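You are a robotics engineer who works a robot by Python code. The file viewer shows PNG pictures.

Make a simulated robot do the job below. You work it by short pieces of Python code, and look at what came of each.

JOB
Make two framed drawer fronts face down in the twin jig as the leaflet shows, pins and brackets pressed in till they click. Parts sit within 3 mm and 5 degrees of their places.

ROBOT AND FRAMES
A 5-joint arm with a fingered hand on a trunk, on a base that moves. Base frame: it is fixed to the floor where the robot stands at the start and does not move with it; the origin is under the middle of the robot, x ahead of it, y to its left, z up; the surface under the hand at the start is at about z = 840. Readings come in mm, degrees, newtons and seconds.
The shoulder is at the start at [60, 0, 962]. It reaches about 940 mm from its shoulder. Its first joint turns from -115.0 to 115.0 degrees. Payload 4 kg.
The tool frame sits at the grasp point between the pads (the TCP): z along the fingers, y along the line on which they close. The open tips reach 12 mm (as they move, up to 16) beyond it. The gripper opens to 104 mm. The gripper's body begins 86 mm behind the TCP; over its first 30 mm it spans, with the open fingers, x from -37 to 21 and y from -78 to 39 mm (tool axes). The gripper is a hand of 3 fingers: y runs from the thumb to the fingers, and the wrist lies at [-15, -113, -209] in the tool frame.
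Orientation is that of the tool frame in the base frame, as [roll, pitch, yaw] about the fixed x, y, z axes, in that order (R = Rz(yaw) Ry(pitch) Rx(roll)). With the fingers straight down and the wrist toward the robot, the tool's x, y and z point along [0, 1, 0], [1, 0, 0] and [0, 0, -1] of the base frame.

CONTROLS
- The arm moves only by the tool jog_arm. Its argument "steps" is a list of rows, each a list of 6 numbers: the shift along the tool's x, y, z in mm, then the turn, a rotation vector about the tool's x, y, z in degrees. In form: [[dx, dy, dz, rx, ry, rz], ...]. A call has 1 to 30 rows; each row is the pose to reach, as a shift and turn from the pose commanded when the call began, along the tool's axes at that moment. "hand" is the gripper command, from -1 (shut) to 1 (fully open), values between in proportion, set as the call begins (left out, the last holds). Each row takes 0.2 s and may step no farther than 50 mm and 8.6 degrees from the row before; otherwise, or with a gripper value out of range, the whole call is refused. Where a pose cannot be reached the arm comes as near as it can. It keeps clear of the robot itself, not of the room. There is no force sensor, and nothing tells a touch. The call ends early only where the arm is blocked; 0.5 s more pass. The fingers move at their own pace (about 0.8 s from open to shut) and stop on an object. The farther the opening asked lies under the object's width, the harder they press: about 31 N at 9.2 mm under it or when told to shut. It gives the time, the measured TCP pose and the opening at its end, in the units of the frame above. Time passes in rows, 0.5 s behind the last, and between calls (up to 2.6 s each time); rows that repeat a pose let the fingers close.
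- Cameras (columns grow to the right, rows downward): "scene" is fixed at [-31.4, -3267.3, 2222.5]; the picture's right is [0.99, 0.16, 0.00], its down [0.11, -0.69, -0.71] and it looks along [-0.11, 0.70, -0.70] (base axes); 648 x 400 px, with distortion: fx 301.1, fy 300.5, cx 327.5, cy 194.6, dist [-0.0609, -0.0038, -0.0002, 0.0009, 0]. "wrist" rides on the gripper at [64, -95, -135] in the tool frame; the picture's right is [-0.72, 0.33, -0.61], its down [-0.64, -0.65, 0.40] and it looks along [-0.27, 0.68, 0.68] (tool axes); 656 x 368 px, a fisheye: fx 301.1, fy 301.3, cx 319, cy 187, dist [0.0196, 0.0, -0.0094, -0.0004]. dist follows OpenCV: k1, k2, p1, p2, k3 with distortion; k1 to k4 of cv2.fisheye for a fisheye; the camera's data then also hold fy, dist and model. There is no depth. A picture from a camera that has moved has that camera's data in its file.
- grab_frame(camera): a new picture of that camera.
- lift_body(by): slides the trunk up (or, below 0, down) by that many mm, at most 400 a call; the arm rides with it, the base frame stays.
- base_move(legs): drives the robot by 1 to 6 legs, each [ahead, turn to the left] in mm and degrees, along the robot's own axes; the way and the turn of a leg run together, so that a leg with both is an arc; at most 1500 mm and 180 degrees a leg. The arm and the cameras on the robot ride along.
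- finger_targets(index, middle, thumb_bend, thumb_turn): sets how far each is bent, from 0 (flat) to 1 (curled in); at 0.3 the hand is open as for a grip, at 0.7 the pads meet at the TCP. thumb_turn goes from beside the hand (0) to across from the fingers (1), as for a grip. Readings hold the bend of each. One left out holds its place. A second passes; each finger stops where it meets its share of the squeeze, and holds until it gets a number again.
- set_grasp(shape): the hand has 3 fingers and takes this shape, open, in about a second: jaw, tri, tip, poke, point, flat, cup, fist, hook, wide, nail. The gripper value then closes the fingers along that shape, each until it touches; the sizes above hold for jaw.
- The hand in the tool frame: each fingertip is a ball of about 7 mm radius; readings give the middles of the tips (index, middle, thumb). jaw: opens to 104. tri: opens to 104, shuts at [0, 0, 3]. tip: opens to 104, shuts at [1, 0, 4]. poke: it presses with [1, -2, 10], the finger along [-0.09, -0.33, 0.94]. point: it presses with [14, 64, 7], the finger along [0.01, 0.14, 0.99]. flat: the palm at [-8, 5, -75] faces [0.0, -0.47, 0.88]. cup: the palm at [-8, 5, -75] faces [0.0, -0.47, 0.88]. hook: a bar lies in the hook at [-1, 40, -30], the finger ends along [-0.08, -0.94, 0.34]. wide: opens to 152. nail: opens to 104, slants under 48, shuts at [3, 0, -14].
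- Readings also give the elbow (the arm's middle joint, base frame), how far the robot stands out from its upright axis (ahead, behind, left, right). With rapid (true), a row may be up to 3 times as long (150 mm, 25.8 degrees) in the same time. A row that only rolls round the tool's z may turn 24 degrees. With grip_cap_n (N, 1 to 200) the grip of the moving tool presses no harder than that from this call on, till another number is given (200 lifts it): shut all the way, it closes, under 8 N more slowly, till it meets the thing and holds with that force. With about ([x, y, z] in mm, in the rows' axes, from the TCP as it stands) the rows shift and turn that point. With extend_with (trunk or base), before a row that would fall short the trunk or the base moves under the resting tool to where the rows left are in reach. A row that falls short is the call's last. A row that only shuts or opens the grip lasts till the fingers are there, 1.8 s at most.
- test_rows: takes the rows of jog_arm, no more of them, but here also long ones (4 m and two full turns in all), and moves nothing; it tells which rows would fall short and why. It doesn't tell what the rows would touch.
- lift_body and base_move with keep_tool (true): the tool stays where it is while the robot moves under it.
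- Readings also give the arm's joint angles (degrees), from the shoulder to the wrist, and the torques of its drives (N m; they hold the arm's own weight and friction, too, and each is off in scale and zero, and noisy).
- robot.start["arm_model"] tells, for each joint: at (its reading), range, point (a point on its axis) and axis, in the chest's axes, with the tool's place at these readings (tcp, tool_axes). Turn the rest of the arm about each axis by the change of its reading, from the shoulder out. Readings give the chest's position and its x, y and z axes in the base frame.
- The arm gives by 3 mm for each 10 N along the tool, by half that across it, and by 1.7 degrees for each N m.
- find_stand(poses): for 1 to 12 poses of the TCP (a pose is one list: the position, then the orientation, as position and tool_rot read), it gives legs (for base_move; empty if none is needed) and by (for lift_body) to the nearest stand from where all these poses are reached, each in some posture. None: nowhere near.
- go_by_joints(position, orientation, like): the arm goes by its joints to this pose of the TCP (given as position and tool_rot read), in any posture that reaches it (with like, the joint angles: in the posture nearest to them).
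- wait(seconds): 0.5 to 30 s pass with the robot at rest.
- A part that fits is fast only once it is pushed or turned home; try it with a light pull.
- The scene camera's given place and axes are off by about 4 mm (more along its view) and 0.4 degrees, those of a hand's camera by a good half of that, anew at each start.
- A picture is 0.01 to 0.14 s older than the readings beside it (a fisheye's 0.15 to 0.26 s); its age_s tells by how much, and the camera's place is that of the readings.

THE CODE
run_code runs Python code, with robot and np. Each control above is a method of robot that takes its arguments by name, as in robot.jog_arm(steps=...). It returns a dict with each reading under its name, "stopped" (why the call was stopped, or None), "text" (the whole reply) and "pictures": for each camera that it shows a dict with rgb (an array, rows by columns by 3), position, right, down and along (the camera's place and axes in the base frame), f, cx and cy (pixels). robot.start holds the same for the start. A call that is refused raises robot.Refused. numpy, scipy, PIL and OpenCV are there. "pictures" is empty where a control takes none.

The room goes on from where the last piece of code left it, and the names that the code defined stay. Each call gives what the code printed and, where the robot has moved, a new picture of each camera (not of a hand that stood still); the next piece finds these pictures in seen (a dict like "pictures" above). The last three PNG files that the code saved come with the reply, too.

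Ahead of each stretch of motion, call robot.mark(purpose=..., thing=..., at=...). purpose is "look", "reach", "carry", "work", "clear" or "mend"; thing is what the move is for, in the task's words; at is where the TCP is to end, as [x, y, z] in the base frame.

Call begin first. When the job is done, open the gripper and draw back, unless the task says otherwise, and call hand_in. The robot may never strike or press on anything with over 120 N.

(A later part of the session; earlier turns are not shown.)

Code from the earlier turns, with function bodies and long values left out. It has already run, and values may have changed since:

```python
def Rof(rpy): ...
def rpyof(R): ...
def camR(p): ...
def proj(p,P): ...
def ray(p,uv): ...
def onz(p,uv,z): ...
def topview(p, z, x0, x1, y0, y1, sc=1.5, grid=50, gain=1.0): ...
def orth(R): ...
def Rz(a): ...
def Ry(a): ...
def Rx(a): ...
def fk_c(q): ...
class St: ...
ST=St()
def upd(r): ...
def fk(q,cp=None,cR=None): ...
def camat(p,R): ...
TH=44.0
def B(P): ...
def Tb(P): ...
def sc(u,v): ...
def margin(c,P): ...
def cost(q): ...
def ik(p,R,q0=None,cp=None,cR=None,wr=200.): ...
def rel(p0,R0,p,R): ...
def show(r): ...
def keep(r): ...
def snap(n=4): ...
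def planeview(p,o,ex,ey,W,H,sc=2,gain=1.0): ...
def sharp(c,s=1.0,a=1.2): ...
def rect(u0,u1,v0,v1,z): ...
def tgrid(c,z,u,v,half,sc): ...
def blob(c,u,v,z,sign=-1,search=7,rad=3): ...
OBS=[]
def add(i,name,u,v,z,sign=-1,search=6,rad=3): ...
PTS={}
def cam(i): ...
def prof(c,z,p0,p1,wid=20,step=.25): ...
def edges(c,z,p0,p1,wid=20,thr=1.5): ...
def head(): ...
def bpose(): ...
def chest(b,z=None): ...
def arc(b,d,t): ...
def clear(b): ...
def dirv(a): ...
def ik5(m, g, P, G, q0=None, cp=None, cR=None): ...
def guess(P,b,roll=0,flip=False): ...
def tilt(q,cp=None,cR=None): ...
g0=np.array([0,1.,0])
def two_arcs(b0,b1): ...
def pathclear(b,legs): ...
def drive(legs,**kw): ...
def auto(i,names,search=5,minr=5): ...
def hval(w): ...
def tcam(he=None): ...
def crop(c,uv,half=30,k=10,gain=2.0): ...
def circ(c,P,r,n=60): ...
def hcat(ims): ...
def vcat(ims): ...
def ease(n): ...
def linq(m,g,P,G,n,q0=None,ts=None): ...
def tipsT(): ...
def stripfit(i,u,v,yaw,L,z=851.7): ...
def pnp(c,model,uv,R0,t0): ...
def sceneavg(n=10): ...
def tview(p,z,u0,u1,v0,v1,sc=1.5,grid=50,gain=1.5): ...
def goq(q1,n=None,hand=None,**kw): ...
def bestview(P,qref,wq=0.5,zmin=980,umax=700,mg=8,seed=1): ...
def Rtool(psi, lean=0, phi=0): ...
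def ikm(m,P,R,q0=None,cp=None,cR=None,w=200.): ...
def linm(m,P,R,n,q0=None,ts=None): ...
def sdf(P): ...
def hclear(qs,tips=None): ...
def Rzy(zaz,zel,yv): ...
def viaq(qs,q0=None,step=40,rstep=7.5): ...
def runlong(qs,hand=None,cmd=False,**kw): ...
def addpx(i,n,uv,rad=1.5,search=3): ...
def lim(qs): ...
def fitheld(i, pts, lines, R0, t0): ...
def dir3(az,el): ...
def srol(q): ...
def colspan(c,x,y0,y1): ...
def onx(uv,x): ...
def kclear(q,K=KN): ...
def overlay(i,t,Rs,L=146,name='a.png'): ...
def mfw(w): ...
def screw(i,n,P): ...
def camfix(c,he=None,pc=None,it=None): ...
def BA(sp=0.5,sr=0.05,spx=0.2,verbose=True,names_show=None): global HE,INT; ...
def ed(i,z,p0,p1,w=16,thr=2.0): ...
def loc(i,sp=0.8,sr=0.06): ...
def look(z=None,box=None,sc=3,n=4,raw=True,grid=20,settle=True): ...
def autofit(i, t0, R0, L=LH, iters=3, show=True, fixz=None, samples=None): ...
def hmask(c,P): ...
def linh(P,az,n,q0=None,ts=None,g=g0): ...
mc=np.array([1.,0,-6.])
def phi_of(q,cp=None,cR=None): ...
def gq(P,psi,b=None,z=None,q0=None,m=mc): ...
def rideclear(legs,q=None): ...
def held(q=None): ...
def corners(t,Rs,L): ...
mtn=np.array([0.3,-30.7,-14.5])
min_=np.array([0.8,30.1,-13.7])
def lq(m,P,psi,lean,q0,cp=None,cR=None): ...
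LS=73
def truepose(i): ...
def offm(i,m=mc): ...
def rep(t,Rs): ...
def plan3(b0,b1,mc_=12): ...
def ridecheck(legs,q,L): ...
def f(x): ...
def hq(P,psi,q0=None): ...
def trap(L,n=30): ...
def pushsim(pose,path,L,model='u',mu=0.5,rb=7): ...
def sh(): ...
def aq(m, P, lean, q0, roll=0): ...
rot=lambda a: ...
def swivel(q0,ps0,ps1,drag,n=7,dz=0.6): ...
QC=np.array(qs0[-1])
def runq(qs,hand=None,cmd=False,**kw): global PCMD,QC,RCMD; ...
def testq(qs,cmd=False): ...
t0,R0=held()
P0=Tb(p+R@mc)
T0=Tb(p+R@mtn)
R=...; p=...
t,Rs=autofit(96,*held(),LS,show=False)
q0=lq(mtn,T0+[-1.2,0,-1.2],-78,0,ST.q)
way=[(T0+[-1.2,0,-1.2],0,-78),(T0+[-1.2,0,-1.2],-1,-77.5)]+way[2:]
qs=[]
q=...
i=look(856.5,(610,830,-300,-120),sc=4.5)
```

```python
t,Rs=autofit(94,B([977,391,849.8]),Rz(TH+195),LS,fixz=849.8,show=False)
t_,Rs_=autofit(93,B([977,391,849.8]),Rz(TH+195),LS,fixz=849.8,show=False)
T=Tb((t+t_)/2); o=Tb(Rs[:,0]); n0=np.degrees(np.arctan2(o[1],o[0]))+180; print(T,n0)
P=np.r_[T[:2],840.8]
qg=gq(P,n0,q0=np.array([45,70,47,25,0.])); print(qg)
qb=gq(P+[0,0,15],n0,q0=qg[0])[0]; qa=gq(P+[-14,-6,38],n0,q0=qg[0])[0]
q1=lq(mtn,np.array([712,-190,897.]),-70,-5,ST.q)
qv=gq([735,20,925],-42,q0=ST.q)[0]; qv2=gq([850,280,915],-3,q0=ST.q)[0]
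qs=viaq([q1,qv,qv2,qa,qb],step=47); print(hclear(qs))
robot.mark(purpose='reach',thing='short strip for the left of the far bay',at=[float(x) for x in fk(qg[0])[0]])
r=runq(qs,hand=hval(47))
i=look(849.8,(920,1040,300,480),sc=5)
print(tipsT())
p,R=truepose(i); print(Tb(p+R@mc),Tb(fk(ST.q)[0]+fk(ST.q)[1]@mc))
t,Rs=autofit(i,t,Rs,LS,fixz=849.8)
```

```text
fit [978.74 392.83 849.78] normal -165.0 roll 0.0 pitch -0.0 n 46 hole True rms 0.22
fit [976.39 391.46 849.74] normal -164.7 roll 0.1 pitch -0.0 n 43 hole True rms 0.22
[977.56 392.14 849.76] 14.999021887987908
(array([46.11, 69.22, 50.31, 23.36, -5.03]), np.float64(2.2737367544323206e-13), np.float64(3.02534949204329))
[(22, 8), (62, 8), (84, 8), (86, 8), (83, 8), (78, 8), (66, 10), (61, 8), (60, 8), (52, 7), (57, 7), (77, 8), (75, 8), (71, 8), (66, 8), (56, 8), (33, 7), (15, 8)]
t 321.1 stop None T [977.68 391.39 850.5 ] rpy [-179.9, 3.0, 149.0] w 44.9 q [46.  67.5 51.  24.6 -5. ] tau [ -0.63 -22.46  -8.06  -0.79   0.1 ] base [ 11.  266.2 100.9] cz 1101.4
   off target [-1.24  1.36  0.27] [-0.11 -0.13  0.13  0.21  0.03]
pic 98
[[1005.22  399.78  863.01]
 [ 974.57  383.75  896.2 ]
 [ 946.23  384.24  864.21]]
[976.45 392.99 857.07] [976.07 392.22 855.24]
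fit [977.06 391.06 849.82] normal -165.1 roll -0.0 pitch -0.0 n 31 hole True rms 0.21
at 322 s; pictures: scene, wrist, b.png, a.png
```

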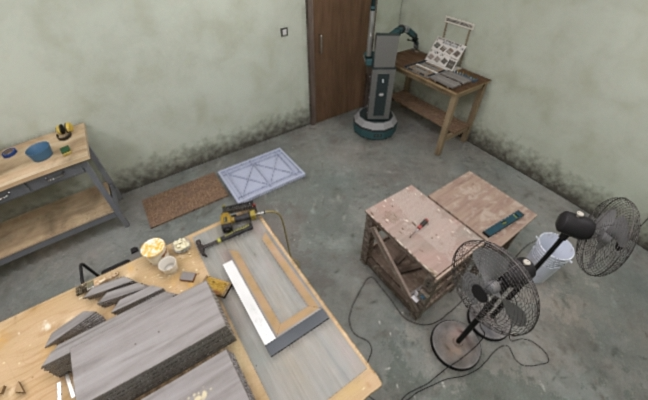

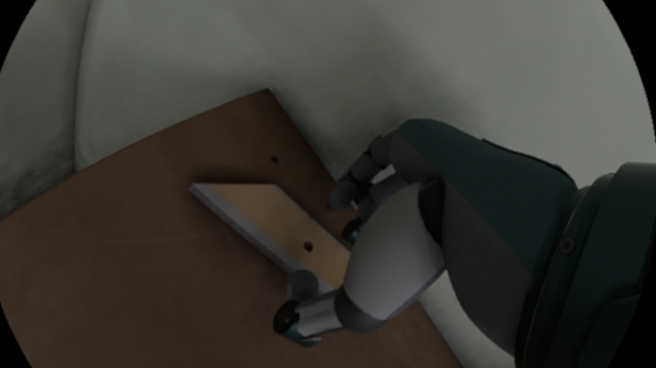

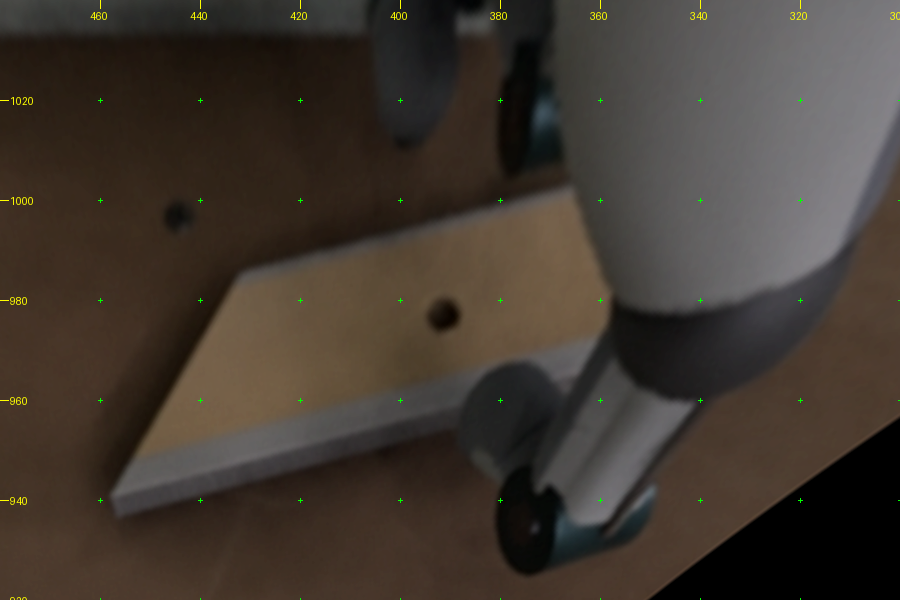

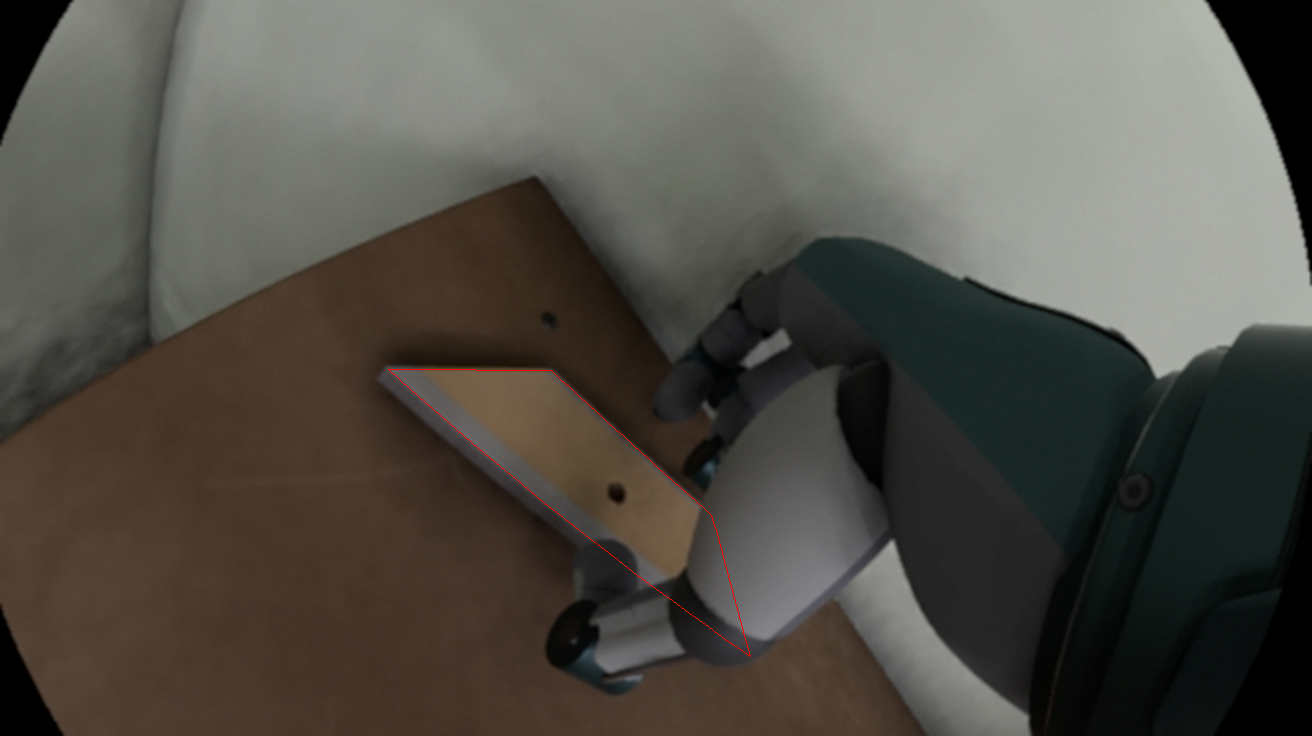

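```python
p,R=fk(ST.q); P=Tb(p+R@mc)+[0.5,-1.9,-15.2]
r=runq(linq(mc,g0,B(P),dirv(15),3)); print(tipsT())
r=runq([QC.copy()],hand=-1,cmd=True,grip_cap_n=5); print(tipsT())
assert 27<ST.w<40
qs=swivel(QC,15,-28.5,55,13,dz=0.7)
HP=np.array([1.6,-0.7,-11.9]); p,R=fk(qs[-1]); HR=R.T@Rz(TH+151.5); H0=Tb(p+R@HP)
qs+=[hq(H0+[-k*.6,-k*.3,k],-28.5,qs[-1])[0] for k in (4,12,21)]
qv=[hq([850,335,888],-33)[0],hq([765,190,895],-47)[0],hq([725,40,892],-63.5)[0],hq([720.5,-9,878],-69.5)[0]]
qs+=viaq(qv,q0=qs[-1],step=42)
print(len(qs),[(round(phi_of(q)),sdf(B(corners(*held(q),LS))).min().round(),hclear([q])[0][0]) for q in qs[12:]])
robot.mark(purpose='carry',thing='short strip for the left of the far bay',at=[float(x) for x in B([724,-9,853])])
r=runlong(qs,cmd=True,grip_cap_n=3.5)
i=look(856.5,(610,830,-100,80),sc=4.5)
screw(i,'sc3',PTS['sc3']); auto(i,['fL','mL']); loc(i)
t0,R0=held(); rep(t0,R0)
t,Rs=autofit(i,t0,R0,LS); p,R=truepose(i); print(R.T@(t-p),corners(t,Rs,LS))
```

```text
t 322.5 stop None T [979.01 388.45 834.4 ] rpy [-180.0, 3.0, 148.9] w 44.9 q [46.2 69.2 50.4 23.4 -5. ] tau [  0.   -21.91  -8.02  -0.76   0.02] base [ 10.9 266.2 100.9] cz 1101.4
   off target [0.65 0.63 0.27] [-0.03  0.23 -0.55  0.44  0.19]
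[[1006.38  398.49  848.08]
 [ 975.72  382.51  881.28]
 [ 947.39  382.98  849.29]]
t 323.6 stop None T [979.22 388.24 834.3 ] rpy [-179.9, 3.0, 148.9] w 33.7 q [46.2 69.2 50.3 23.4 -5. ] tau [ -0.41 -22.12  -7.91  -0.86   0.06] base [ 10.9 266.2 100.9] cz 1101.4
   off target [1.26 0.75 0.92] [-0.03  0.23 -0.65  0.44  0.19]
[[999.   397.88 849.31]
 [975.32 383.08 885.29]
 [952.97 384.98 850.36]]
phi -37.931210567821736 [923.13 397.12 846.4 ] [(0, 8), (0, 8), (0, 8), (0, 8), (0, 8), (0, 8), (0, 8), (0, 8), (0, 8), (0, 8), (0, 8), (0, 8), (0, 8)]
29 [(-38, np.float64(-3.0), 0), (-38, np.float64(1.0), 4), (-38, np.float64(9.0), 12), (-37, np.float64(17.0), 21), (-38, np.float64(24.0), 27), (-38, np.float64(34.0), 37), (-38, np.float64(39.0), 42), (-38, np.float64(42.0), 45), (-38, np.float64(44.0), 47), (-38, np.float64(45.0), 49), (-38, np.float64(45.0), 48), (-38, np.float64(43.0), 47), (-37, np.float64(24.0), 33), (-37, np.float64(22.0), 25), (-38, np.float64(22.0), 26), (-39, np.float64(15.0), 22), (-39, np.float64(8.0), 26)]
t 330.0 stop None T [729.38  -5.8  868.3 ] rpy [-179.7, -39.4, 64.5] w 30.9 q [ 86.3  37.4 125.2 -34.4  53.9] tau [ -0.23 -14.63  -4.02  -1.17  -0.01] base [ 10.9 266.2 100.9] cz 1101.4
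   off target [1.71 0.84 0.93] [-0.15 -0.09 -0.27  0.5   0.07]
pic 99
99 sc3 [-0.1  -1.03] 8.1 | fL [ 0.6  -1.42] 36.7 | 
loc [-0.36  0.95 -0.58  0.02  0.03 -0.01] res 0.38 2
pose [721.52  -8.03 878.28] normal 110.7 roll 0.2 pitch -1.4
fit [722.19  -7.5  880.1 ] normal 106.5 roll -7.0 pitch 4.1 n 28 hole True rms 0.27
[  1.54  -1.82 -12.12] [[646.8  -11.61 874.22]
 [691.45 -36.01 876.04]
 [762.42 -15.74 870.73]
 [786.82  28.4  863.75]]
at 331 s; pictures: scene, wrist, b.png, a.png
```

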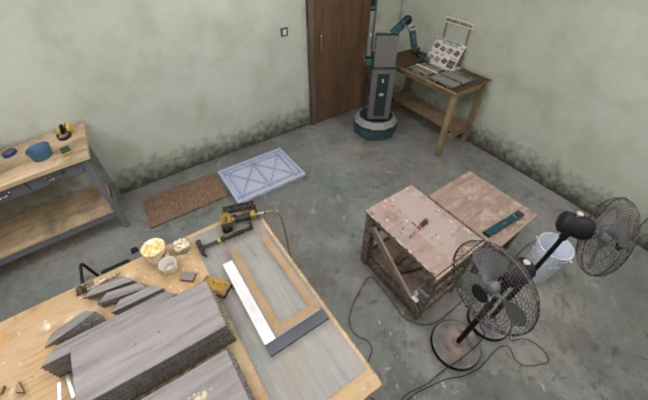

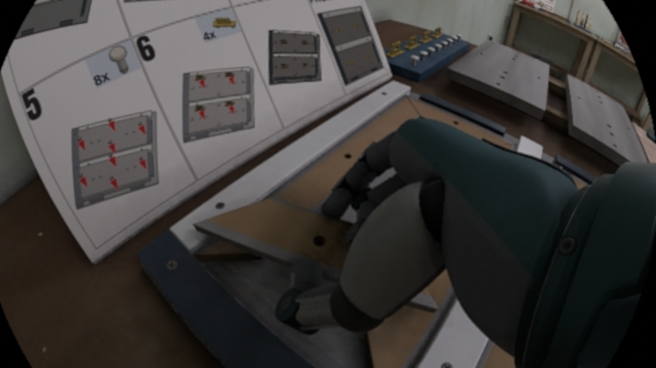

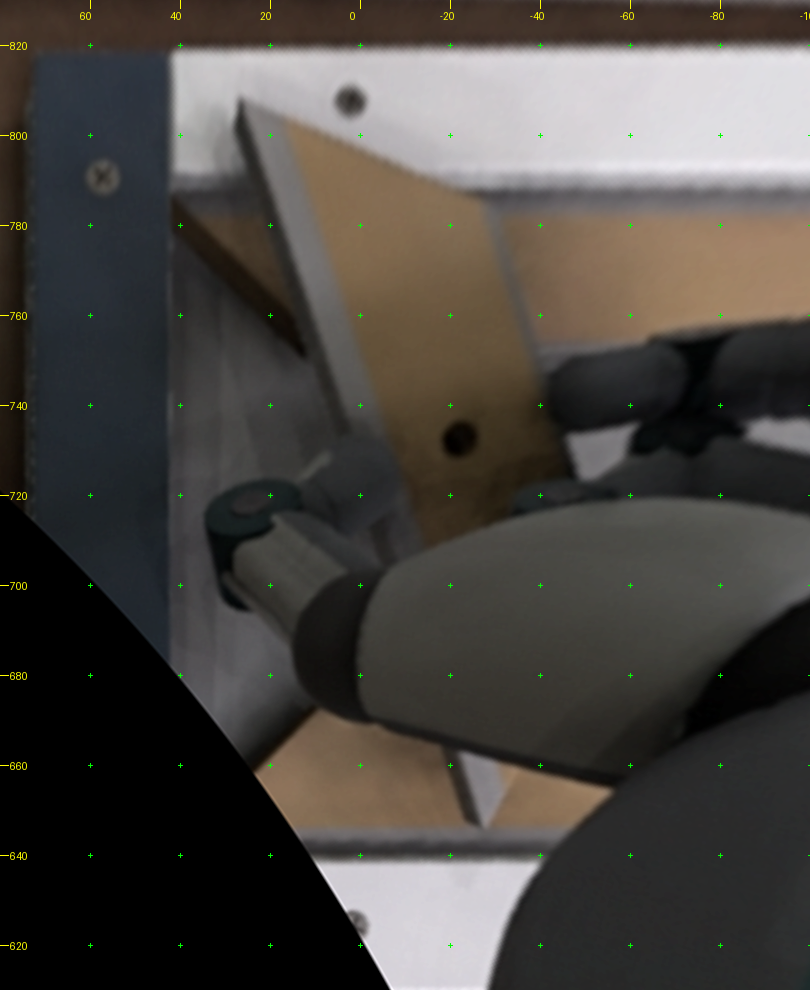

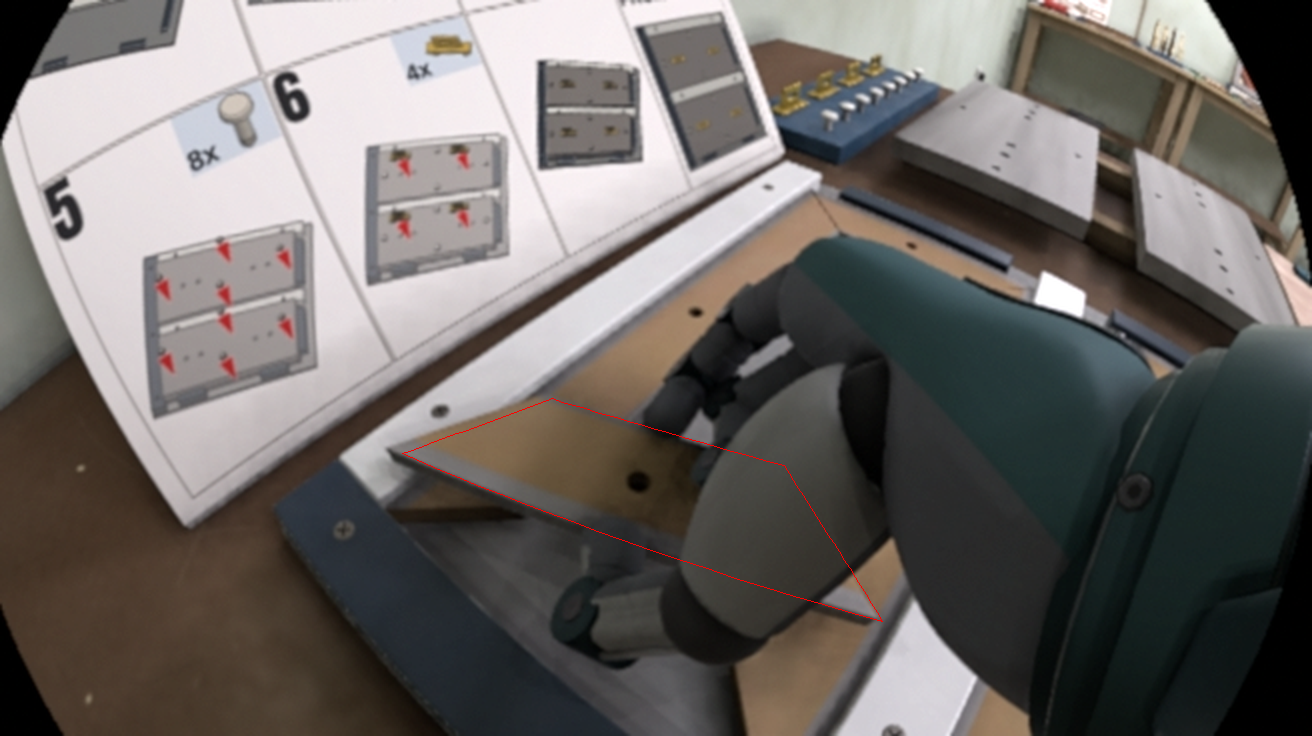

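```python
pts=[((0,0,0),(638,481)),((18,-LS,0),(391,447)),((-18,36-LS,0),(553,400)),((18,LS,0),(879,619)),((18,-LS,-9),(390,460))]
t1,R1,res=fitheld(99,pts[:4],[],Rs,t); rep(t1,R1); print(res.round(1)); print(corners(t1,R1,LS)); print(R.T@(t1-p))
overlay(99,t1,R1,LS)
```

```text
pose [722.39  -8.21 878.68] normal 108.1 roll -1.1 pitch -0.7
[ 0.3  0.6  1.1 -0.5 -1.6 -0.1  0.3 -0. ]
[[647.58 -13.95 868.45]
 [692.98 -36.96 869.58]
 [763.3  -13.93 870.48]
 [786.32  31.48 870.22]]
[  0.6   -1.08 -11.07]
at 331 s; pictures: a.png
```

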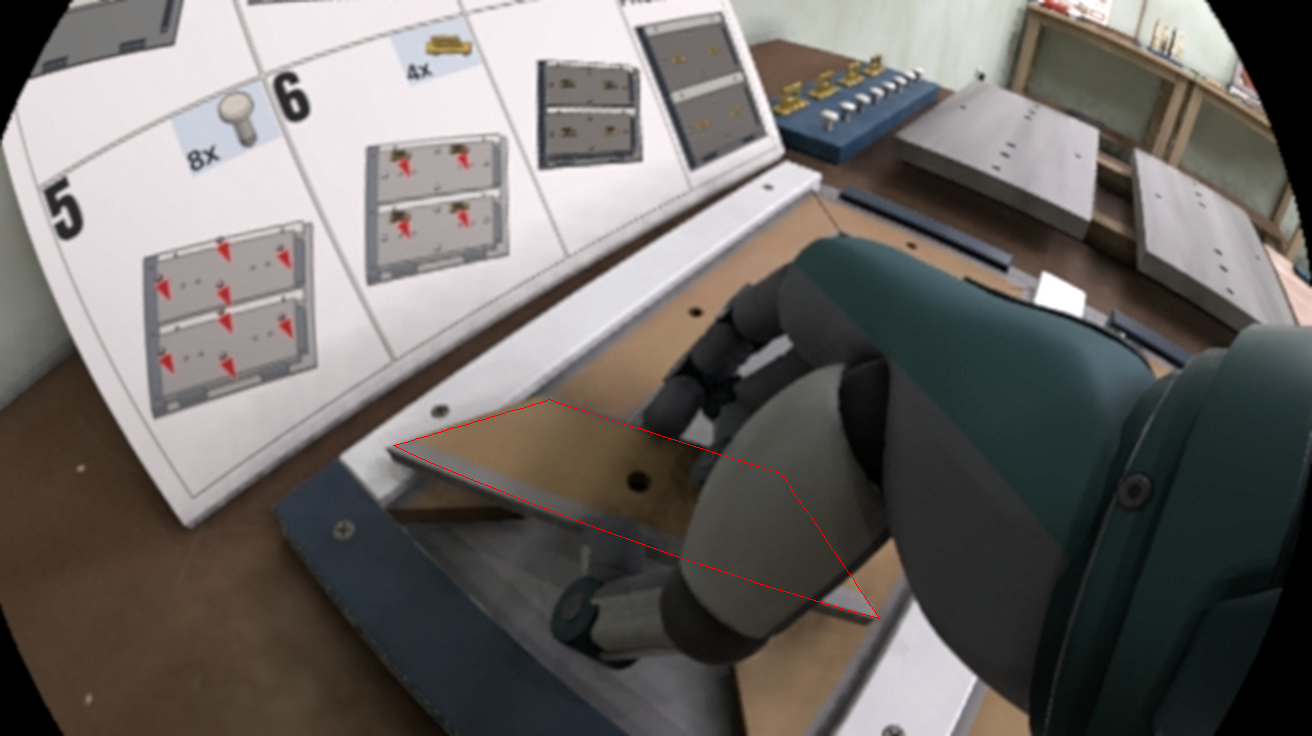

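```python
p,R=fk(ST.q); P0=Tb(p+R@mc); print(P0,tipsT())
qs=[gq(P0+d,-69.5,q0=ST.q)[0] for d in([-1.5,0,-2],[-2.5,0,-7],[-2.5,0,-11],[-2.5,0,-12.8])]
r=runq(qs)
i=look(865.5,(610,830,-100,80),sc=4.5,settle=False,raw=False)
p,R=fk(ST.q); T0=Tb(p+R@min_); print(T0,Tb(p+R@mtn))
way=[(T0+[0,0,0],0,-69.5),(T0+[0,0,0],1,-69.5),([722,-38,865.5],5,-69.5),([716,-37,864],8,-69.5),([712,-31,863.8],8,-69),([709.5,-21,863.8],8,-68.5),([708.5,-11,863.8],8,-68),([708.5,-3,863.8],8,-68),([709,2.2,863.8],8,-68),([709,2.2,863.8],8,-68),([709,-3,865],8,-68),([710,-9,872],8,-68)]
qs=[];q=ST.q
for P,l,ps in way:
    q=lq(min_,np.array(P,float),ps,l,q); qs.append(q); p,R=fk(q); print(q,round(phi_of(q),1),Tb(p+R@mtn),Tb(p+R@np.array([0,-50,-22])),hclear([q],np.array([min_,[-9,-4,-47],mtn])))
```

```text
[724.82  -7.52 873.33] [[728.26 -29.97 880.28]
 [687.32 -16.52 904.32]
 [710.98  14.39 880.9 ]]
t 331.6 stop None T [728.36  -8.29 856.4 ] rpy [179.7, -39.7, 64.7] w 30.8 q [ 86.4  39.6 125.1 -36.9  53.7] tau [ -0.36 -13.44  -4.01  -1.01   0.01] base [ 10.9 266.2 100.9] cz 1101.4
   off target [ 1.18 -0.37  0.4 ] [-0.03  0.1  -0.16 -0.18 -0.16]
pic 100
[729.35 -37.79 866.88] [707.1   18.79 866.9 ]
[ 86.4   39.52 125.04 -36.55  53.91] -39.5 [707.22  18.84 867.18] [695.77  35.17 872.77] [(13, 8)]
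[ 86.4   38.98 124.62 -34.27  53.9 ] -38.7 [707.23  18.83 868.26] [695.9   35.09 874.26] [(13, 8)]
[ 86.8   36.76 123.52 -25.15  52.97] -34.3 [699.99  18.4  871.17] [689.24  34.35 878.85] [(12, 8)]
[ 87.03  35.48 122.45 -18.46  52.16] -30.9 [694.15  19.05 872.88] [683.88  34.68 881.77] [(10, 8)]
[ 86.7   34.95 123.63 -18.96  51.89] -30.6 [689.66  24.85 872.69] [679.28  40.4  881.59] [(10, 8)]
[ 85.91  34.44 125.11 -20.18  52.34] -31.0 [686.67  34.66 872.68] [676.11  50.1  881.55] [(8, 10)]
[ 85.02  34.08 126.35 -21.39  52.95] -31.5 [685.18  44.45 872.67] [674.44  59.79 881.51] [(4, 10)]
[ 84.25  33.99 127.41 -23.06  54.18] -32.6 [685.17  52.45 872.66] [674.32  67.76 881.41] [(4, 10)]
[ 83.71  34.   128.02 -24.18  55.05] -33.4 [685.67  57.65 872.65] [674.73  72.94 881.34] [(4, 10)]
[ 83.71  34.   128.02 -24.18  55.05] -33.4 [685.67  57.65 872.65] [674.73  72.94 881.34] [(4, 10)]
[ 84.22  33.83 127.38 -22.88  54.22] -32.6 [685.67  52.45 873.86] [674.81  67.76 882.61] [(5, 10)]
[ 84.76  32.82 126.64 -20.66  53.38] -31.9 [686.68  46.45 880.87] [675.9   61.78 889.68] [(12, 10)]
at 332 s; pictures: scene, wrist, b.png
```

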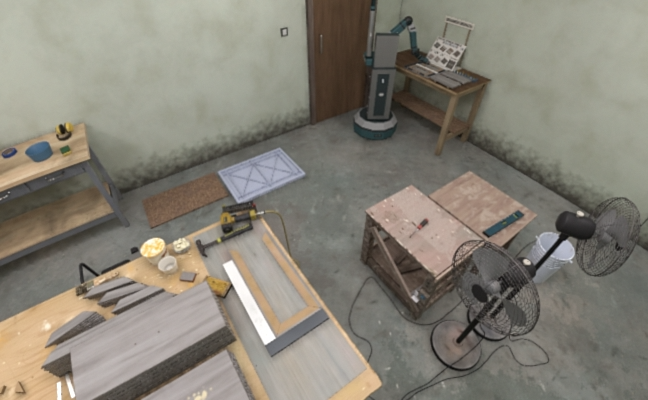

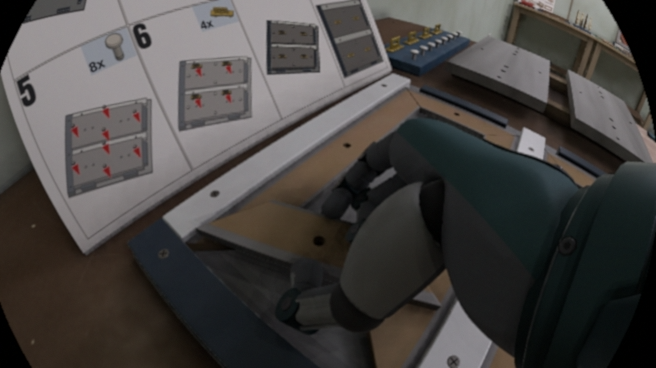

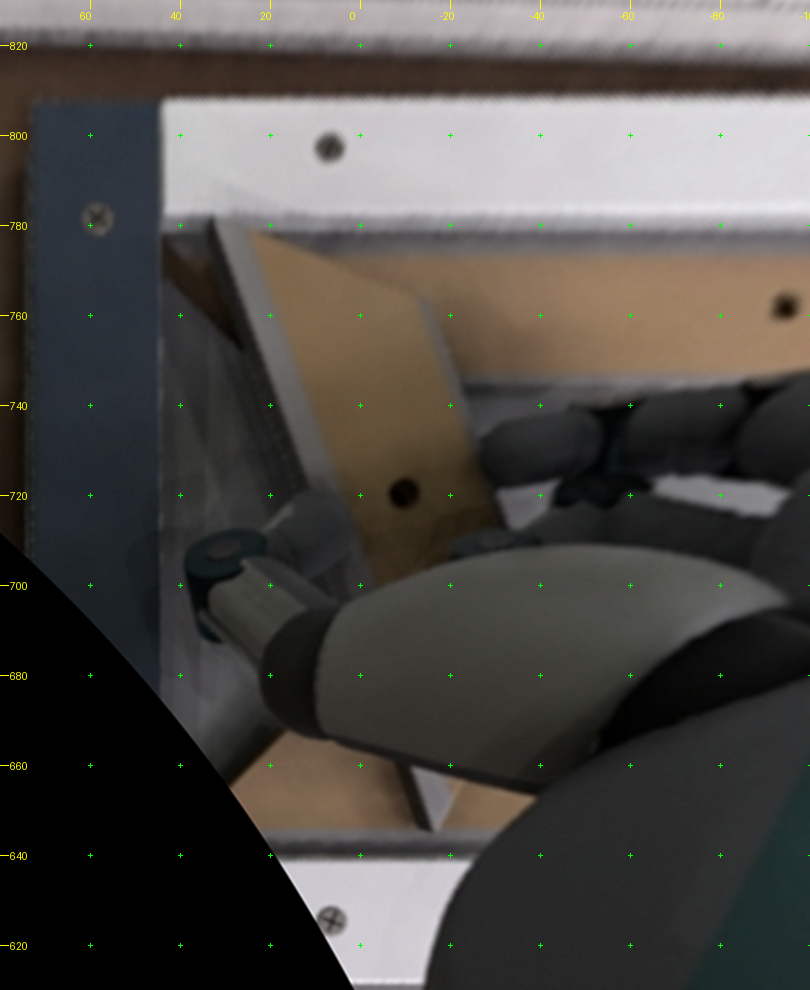

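```python
way[2]=([722,-39.5,865.5],5,-69.5); way[3]=([715,-39,864],8,-69.5)
qs=[];q=ST.q
for P,l,ps in way:
    q=lq(min_,np.array(P,float),ps,l,q); qs.append(q)
robot.mark(purpose='work',thing='short strip for the left of the far bay',at=[float(x) for x in fk(qs[-3])[0]])
r=runq(qs,hand=hval(46))
i=look(856.5,(610,830,-100,80),sc=4.5)
```

```text
t 334.5 stop None T [703.93  22.12 864.4 ] rpy [-170.4, -32.1, 60.6] w 46.2 q [ 84.9  32.7 126.8 -20.6  53.6] tau [ -0.37 -13.35  -4.2   -0.96   0.  ] base [ 10.9 266.2 100.9] cz 1101.4
   off target [-1.24 -0.67  0.12] [ 0.14 -0.12  0.16  0.06  0.22]
pic 101
at 335 s; pictures: scene, wrist, a.png, b.png
```

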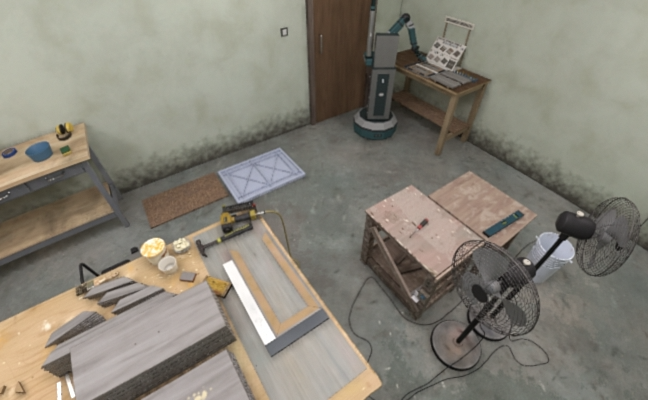

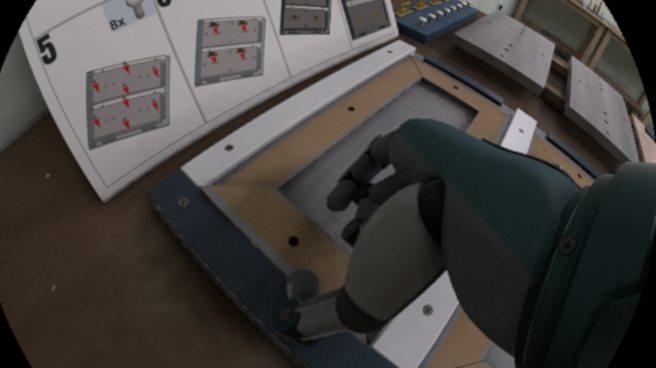

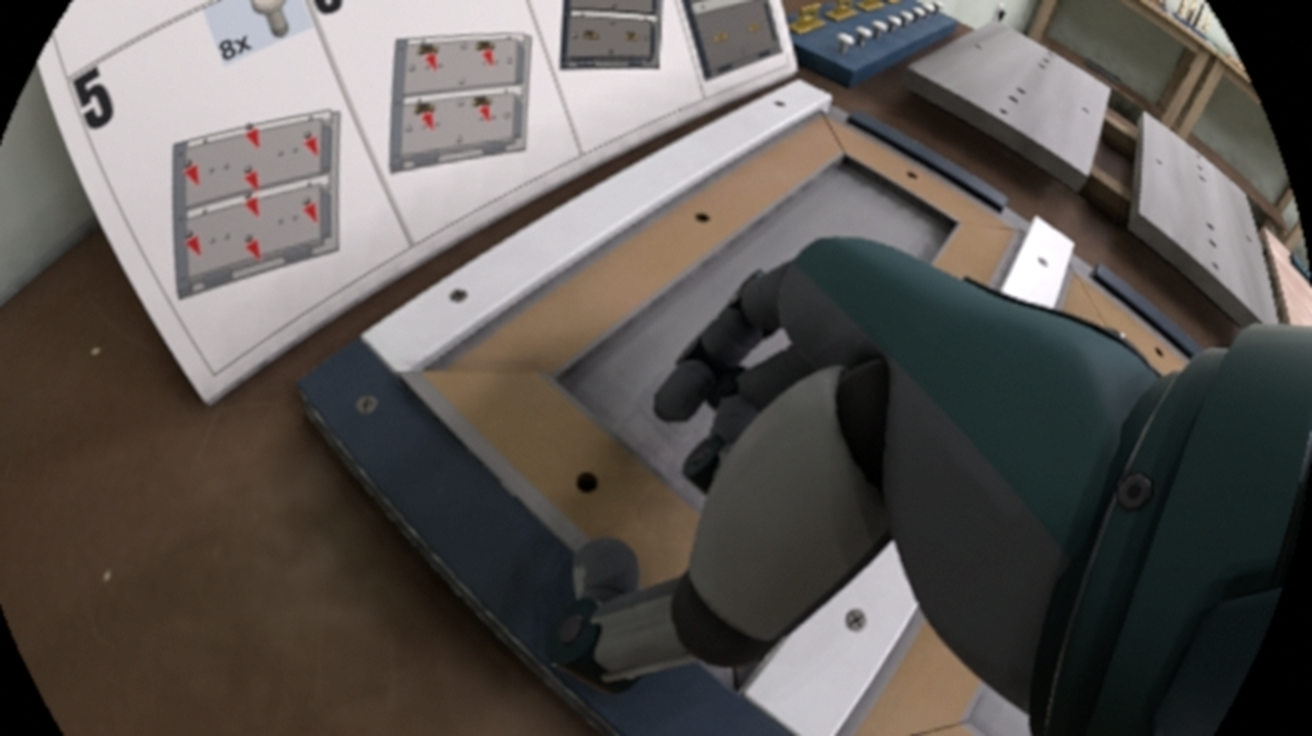

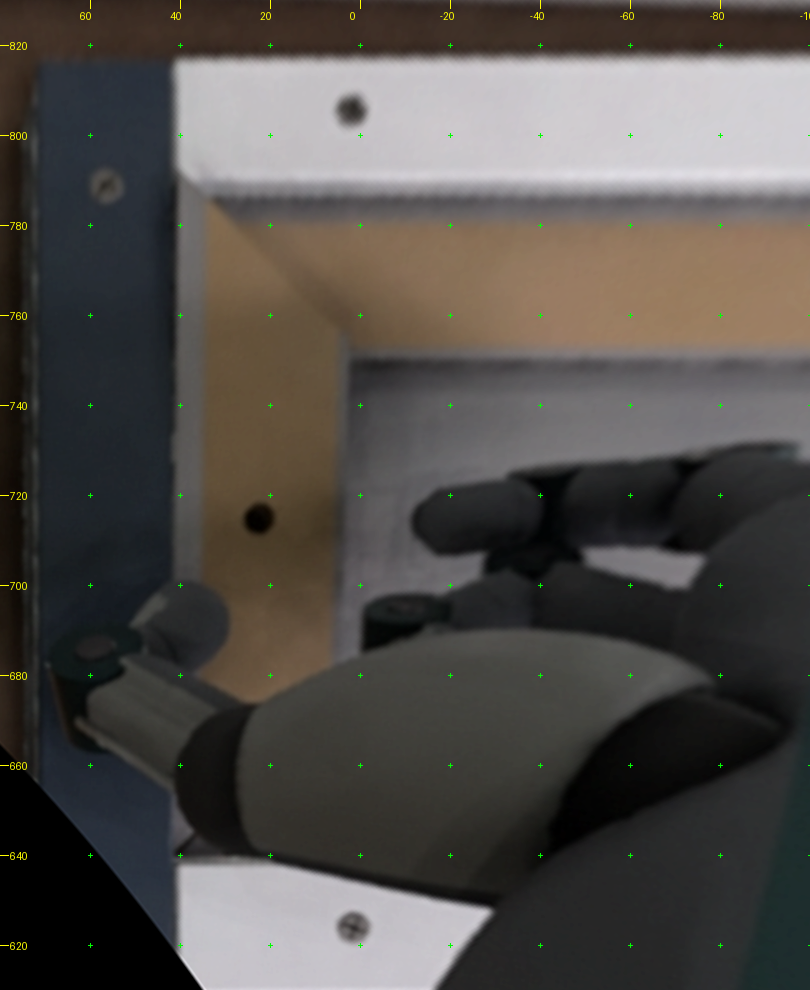

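```python
screw(101,'sc3',PTS['sc3']); auto(101,['fL','mL','fR','mR']); loc(101)
pts=[((0,0,0),(587,482)),((18,-LS,0),(401,373)),((-18,36-LS,0),(548,375)),((18,LS,0),(738,688))]
t1,R1,res=fitheld(101,pts,[],Rz(TH+90),B([714,25,860])); rep(t1,R1); print(res.round(1)); print(corners(t1,R1,LS))
crop(cam(101),(245,190),60,7,3)[0].save('a.png')
```

```text
101 sc3 [-1.61 -1.39] 8.0 | fL [-1.23 -1.34] 39.1 | fR [-0.9  -0.67] 26.2 | mR [-1.44 -0.44] 28.8 | 
loc [-0.03  1.81  0.32 -0.    0.01  0.01] res 0.48 4
pose [714.5   24.47 860.77] normal 90.0 roll 0.4 pitch -1.0
[ 0.7 -0.5 -0.2  0.1 -0.3  0.3 -0.3  0.2]
[[641.68  42.58 850.58]
 [677.65   6.56 850.98]
 [751.64   6.5  852.31]
 [787.66  42.48 853.21]]
at 335 s; pictures: a.png
```

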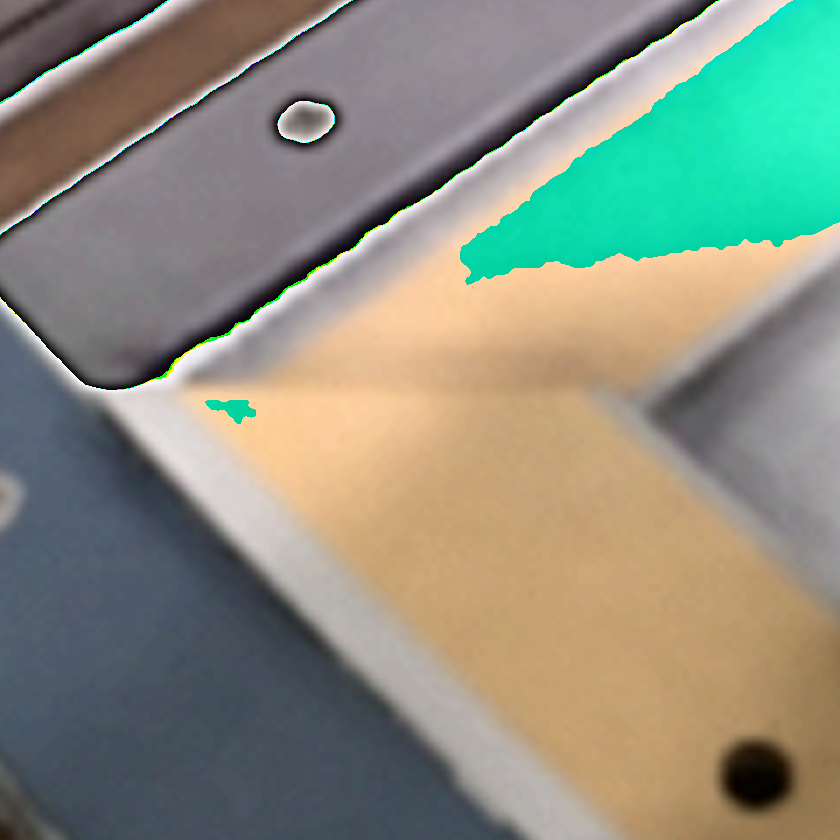

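```python
way=[[735,-9,871],[757,-6,869],[770,6,867.5],[773,13.5,866.5],[770.5,16.2,866.2],[768.3,16.8,866],[766.8,17,865.8],[766.8,17,865.8],[770,14,867],[772,10,874]]
qs=[];q=ST.q
for P in way:
    q=lq(min_,np.array(P,float),-60,8,q); qs.append(q)
qs[0]=lq(min_,np.array(way[0],float),-64,8,ST.q)
print(hclear(qs),phi_of(qs[-1]))
robot.mark(purpose='mend',thing='short strip for the left of the far bay',at=[float(x) for x in fk(qs[-1])[0]])
r=runq(qs)
i=look(856.5,(610,830,-100,80),sc=4.5)
```

```text
[(13, 10), (11, 10), (9, 10), (7, 8), (8, 10), (8, 10), (8, 10), (8, 10), (9, 10), (12, 8)] -27.338817176737773
t 337.3 stop None T [761.54  39.88 865.6 ] rpy [-171.2, -27.4, 70.0] w 46.2 q [ 80.4  36.5 115.2 -10.2  47.6] tau [ -0.21 -15.19  -5.54  -0.84  -0.01] base [ 10.9 266.2 100.9] cz 1101.4
   off target [ 0.08  0.22 -0.47] [-0.03  0.07  0.08 -0.31 -0.16]
pic 102
at 338 s; pictures: scene, wrist, a.png, b.png
```

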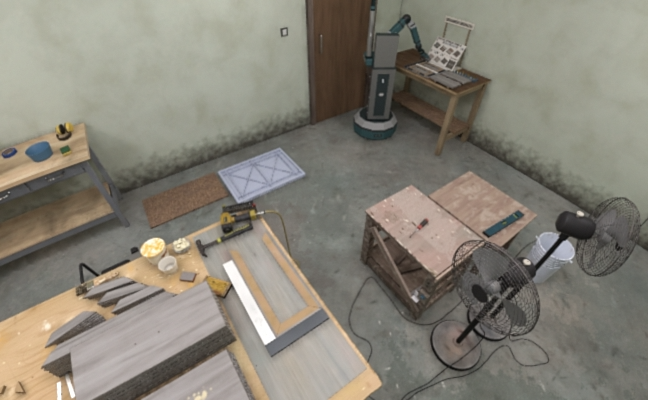

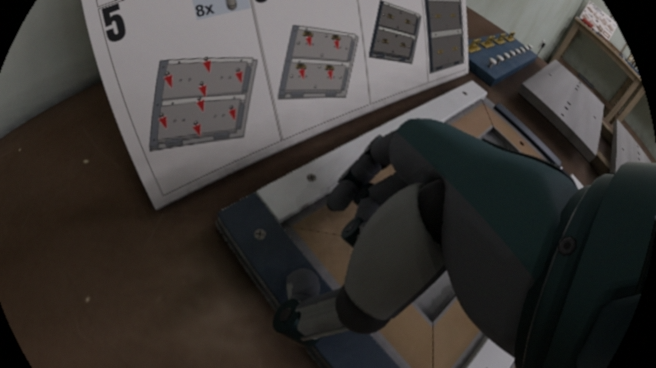

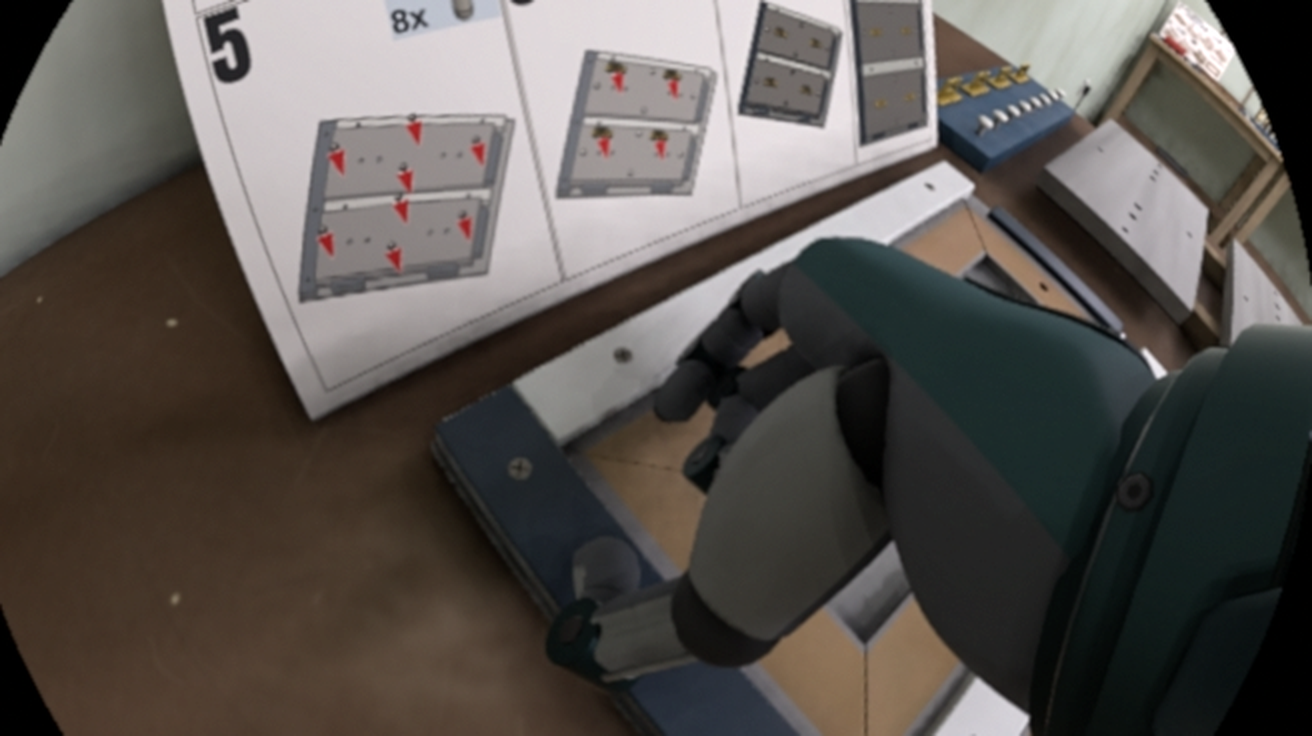

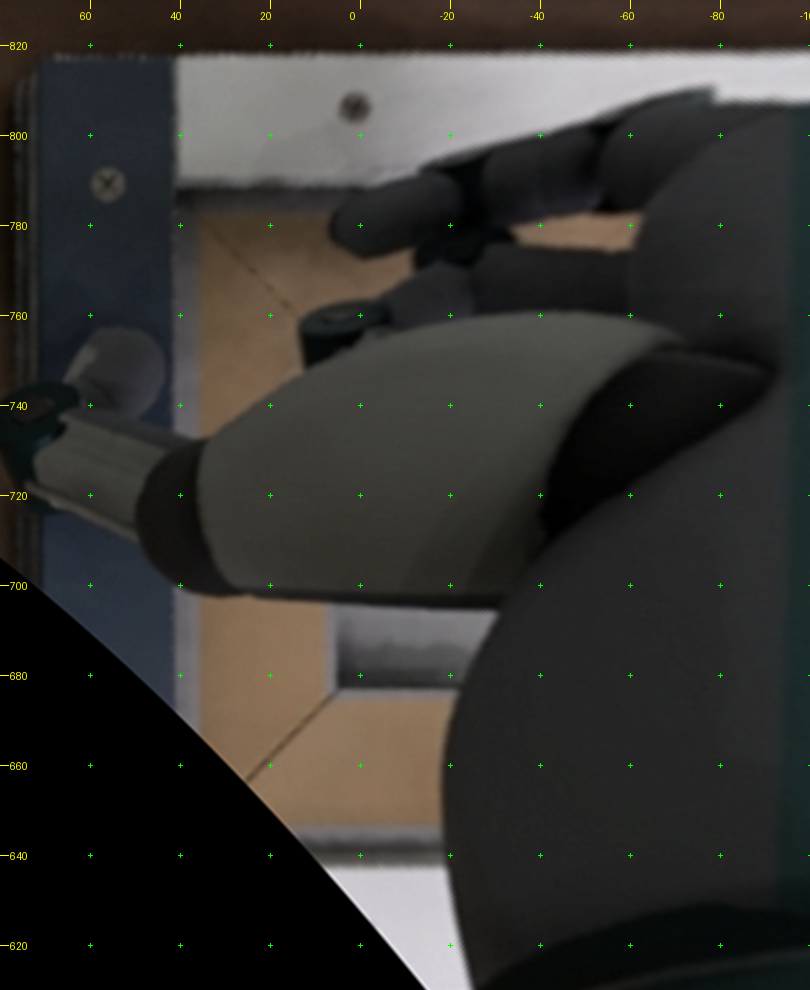

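```python
for i in (95,96): 
    auto(i,['fR','mR','pfL','pfb1','pfb2','pfb3','pfb4','pfF','pfN'])
a=tview(cam(95),879.5,400,790,-680,-310,2,grid=20); a.save('a.png')
b=tview(cam(99),879.5,400,790,-680,-310,2,grid=20); b.save('b.png')
bP=np.array([100,-493-15-60,90.]); legs=plan3(bpose(),bP); print(legs,pathclear(bpose(),legs))
mw=np.array([-1.5,0,-13])
print(gq([502,-493,874],0,bP,q0=np.array([90,25,140,-25,0.]),m=mw),gq([502,-493,950],0,bP,q0=np.array([90,25,140,-25,0.]),m=mw))
```

```text
fR [0.02 0.01] 40.8 | pfb1 weak 3.7062988
pfb2 [0.84 0.39] 30.8 | pfb3 [0.22 0.09] 18.0 | pfb4 [ 0.08 -0.58] 14.5 | pfF [0.75 0.15] 16.7 | pfN [-0.41 -0.49] 20.4 | 
fR [ 0.05 -0.01] 44.1 | pfL weak 0.24540329
pfb1 [1.63 1.13] 32.0 | pfb2 [1.58 1.34] 32.4 | pfb3 [0.88 1.45] 18.0 | pfb4 [1.16 0.9 ] 15.0 | pfF [1.29 1.49] 16.4 | pfN [0.6  1.05] 21.3 | 
[[-102.19924125484694, 18.19991869961021], [-285.9675401952233, 12.32910311852161], [-374.87889574063126, 2.3848267512827883]] (np.float64(24.695713593903918), array([ 100., -568.,   90.]))
(array([ 89.82,  21.7 , 143.24, -21.94,   0.23]), np.float64(5.684341886080801e-13), np.float64(-0.13921638253863594)) (array([ 89.82,   6.87, 142.92,  -6.8 ,   0.23]), np.float64(4.440892098500626e-14), np.float64(-0.13921887686867926))
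at 338 s; pictures: a.png, b.png
```

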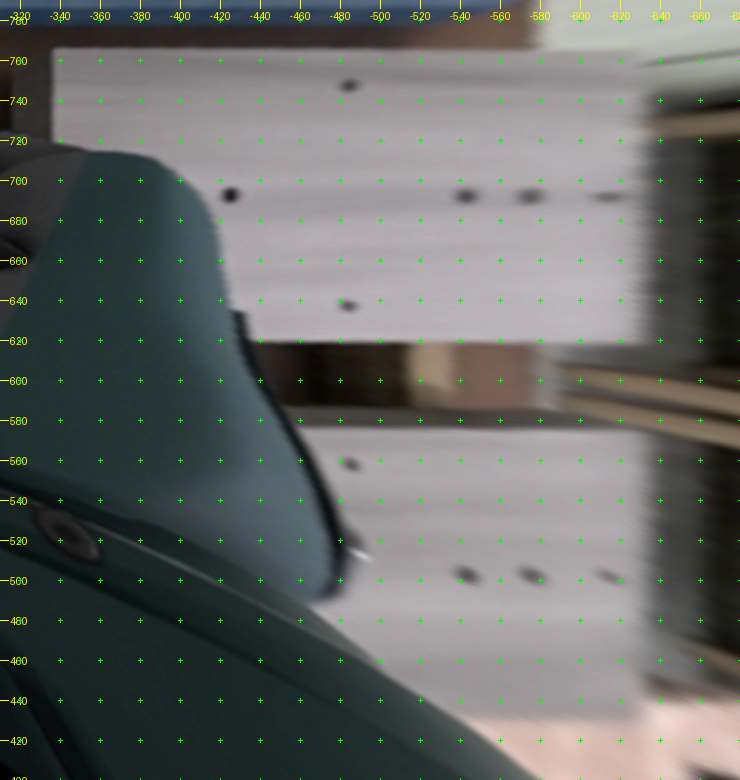

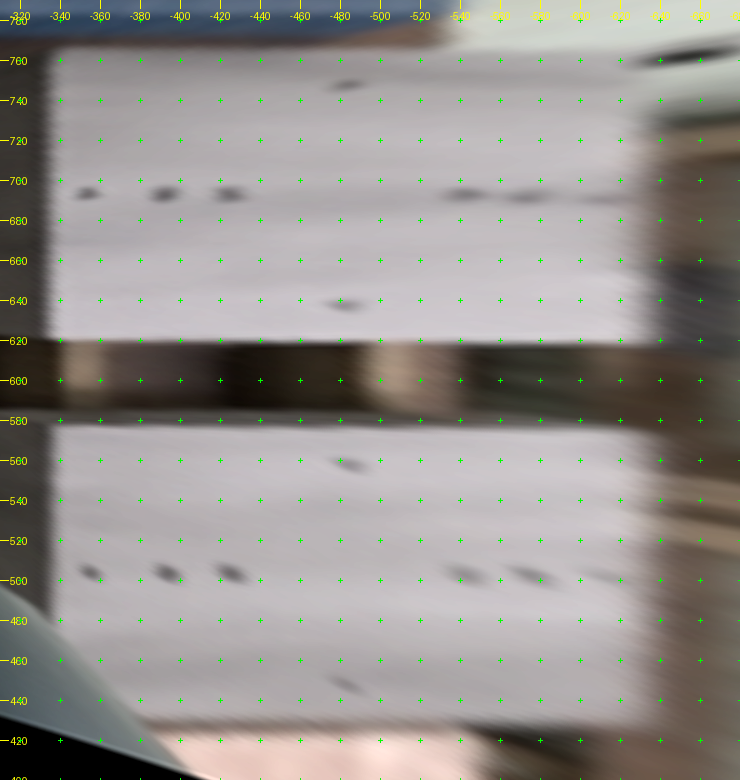

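```python
OBS[:]=[o for o in OBS if not(o[0] in(95,96) and o[1].startswith('pf'))]
bP=np.array([92,-559.5,90.]); legs=plan3(bpose(),bP); print(legs,pathclear(bpose(),legs))
qr=gq([502.5,-484.5,935],0,bP,q0=np.array([90,10,140,-10,0.]),m=mw)[0]; print(qr,Tb(fk(qr)[0]),rideclear(legs,qr))
q1=lq(min_,np.array([765,8,897.]),-56,6,ST.q)
robot.mark(purpose='reach',thing='panel for the near bay',at=[float(x) for x in B([502.5,-484.5,860])])
r=runq(viaq([q1,qr],step=45),hand=1)
r=upd(robot.set_grasp(shape='wide')); show(r); print(ST.tips)
i=look(856.5,(430,830,-290,90),sc=2.5,settle=False,raw=False)
r=drive(legs); print(ST.tips,ST.w)
i=look(879.5,(400,790,-680,-310),sc=2.5)
```

```text
[[-111.17317574204675, 17.68260012902148], [-279.32234685835334, 12.156226389652884], [-365.44535911911737, 3.0745482447959236]] (np.float64(24.695713593903918), array([  92. , -559.5,   90. ]))
[ 89.82  10.63 141.74  -9.38   0.23] [577.49  23.33 921.96] (np.float64(48.60500364104519), array([696.96,   1.65, 922.  ]))
t 339.8 stop None T [578.03  22.89 921.7 ] rpy [-179.7, -0.1, 101.2] w 92.5 q [ 89.9  10.8 141.5  -9.    0.1] tau [-0.06 -8.05 -5.27 -0.77  0.06] base [ 10.9 266.2 100.9] cz 1101.4
   off target [-0.32 -0.61 -0.65] [ 0.08  0.17 -0.24  0.38 -0.13]
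t 340.9 stop None T [578.66  23.11 922.1 ] rpy [-179.7, -0.1, 101.2] w 150.4 q [ 89.9  10.6 141.5  -8.9   0.1] tau [-0.6  -8.72 -5.09 -0.91  0.07] base [ 10.9 266.2 100.9] cz 1101.4
[[  5.9  81.7 -14.3]
 [-11.3  76.   -9.3]
 [  0.4 -83.1 -13.9]]
pic 103
t 346.1 stop None T [ 501.77 -490.39  922.1 ] rpy [-179.8, -0.1, 133.5] w 151.7 q [ 89.9  10.7 141.4  -8.9   0.2] tau [-0.68 -8.58 -5.24 -0.86  0.06] base [ 457.3 -342.1  133.5] cz 1101.6
planned [  91.86 -559.5    90.  ] got [  90.17 -563.35   89.62] clear 24.809591080621658
[[  6.   83.  -14.9]
 [-10.5  82.7 -13. ]
 [  0.1 -84.2 -15. ]] 151.7
pic 104
at 347 s; pictures: scene, wrist, a.png, b.png
```

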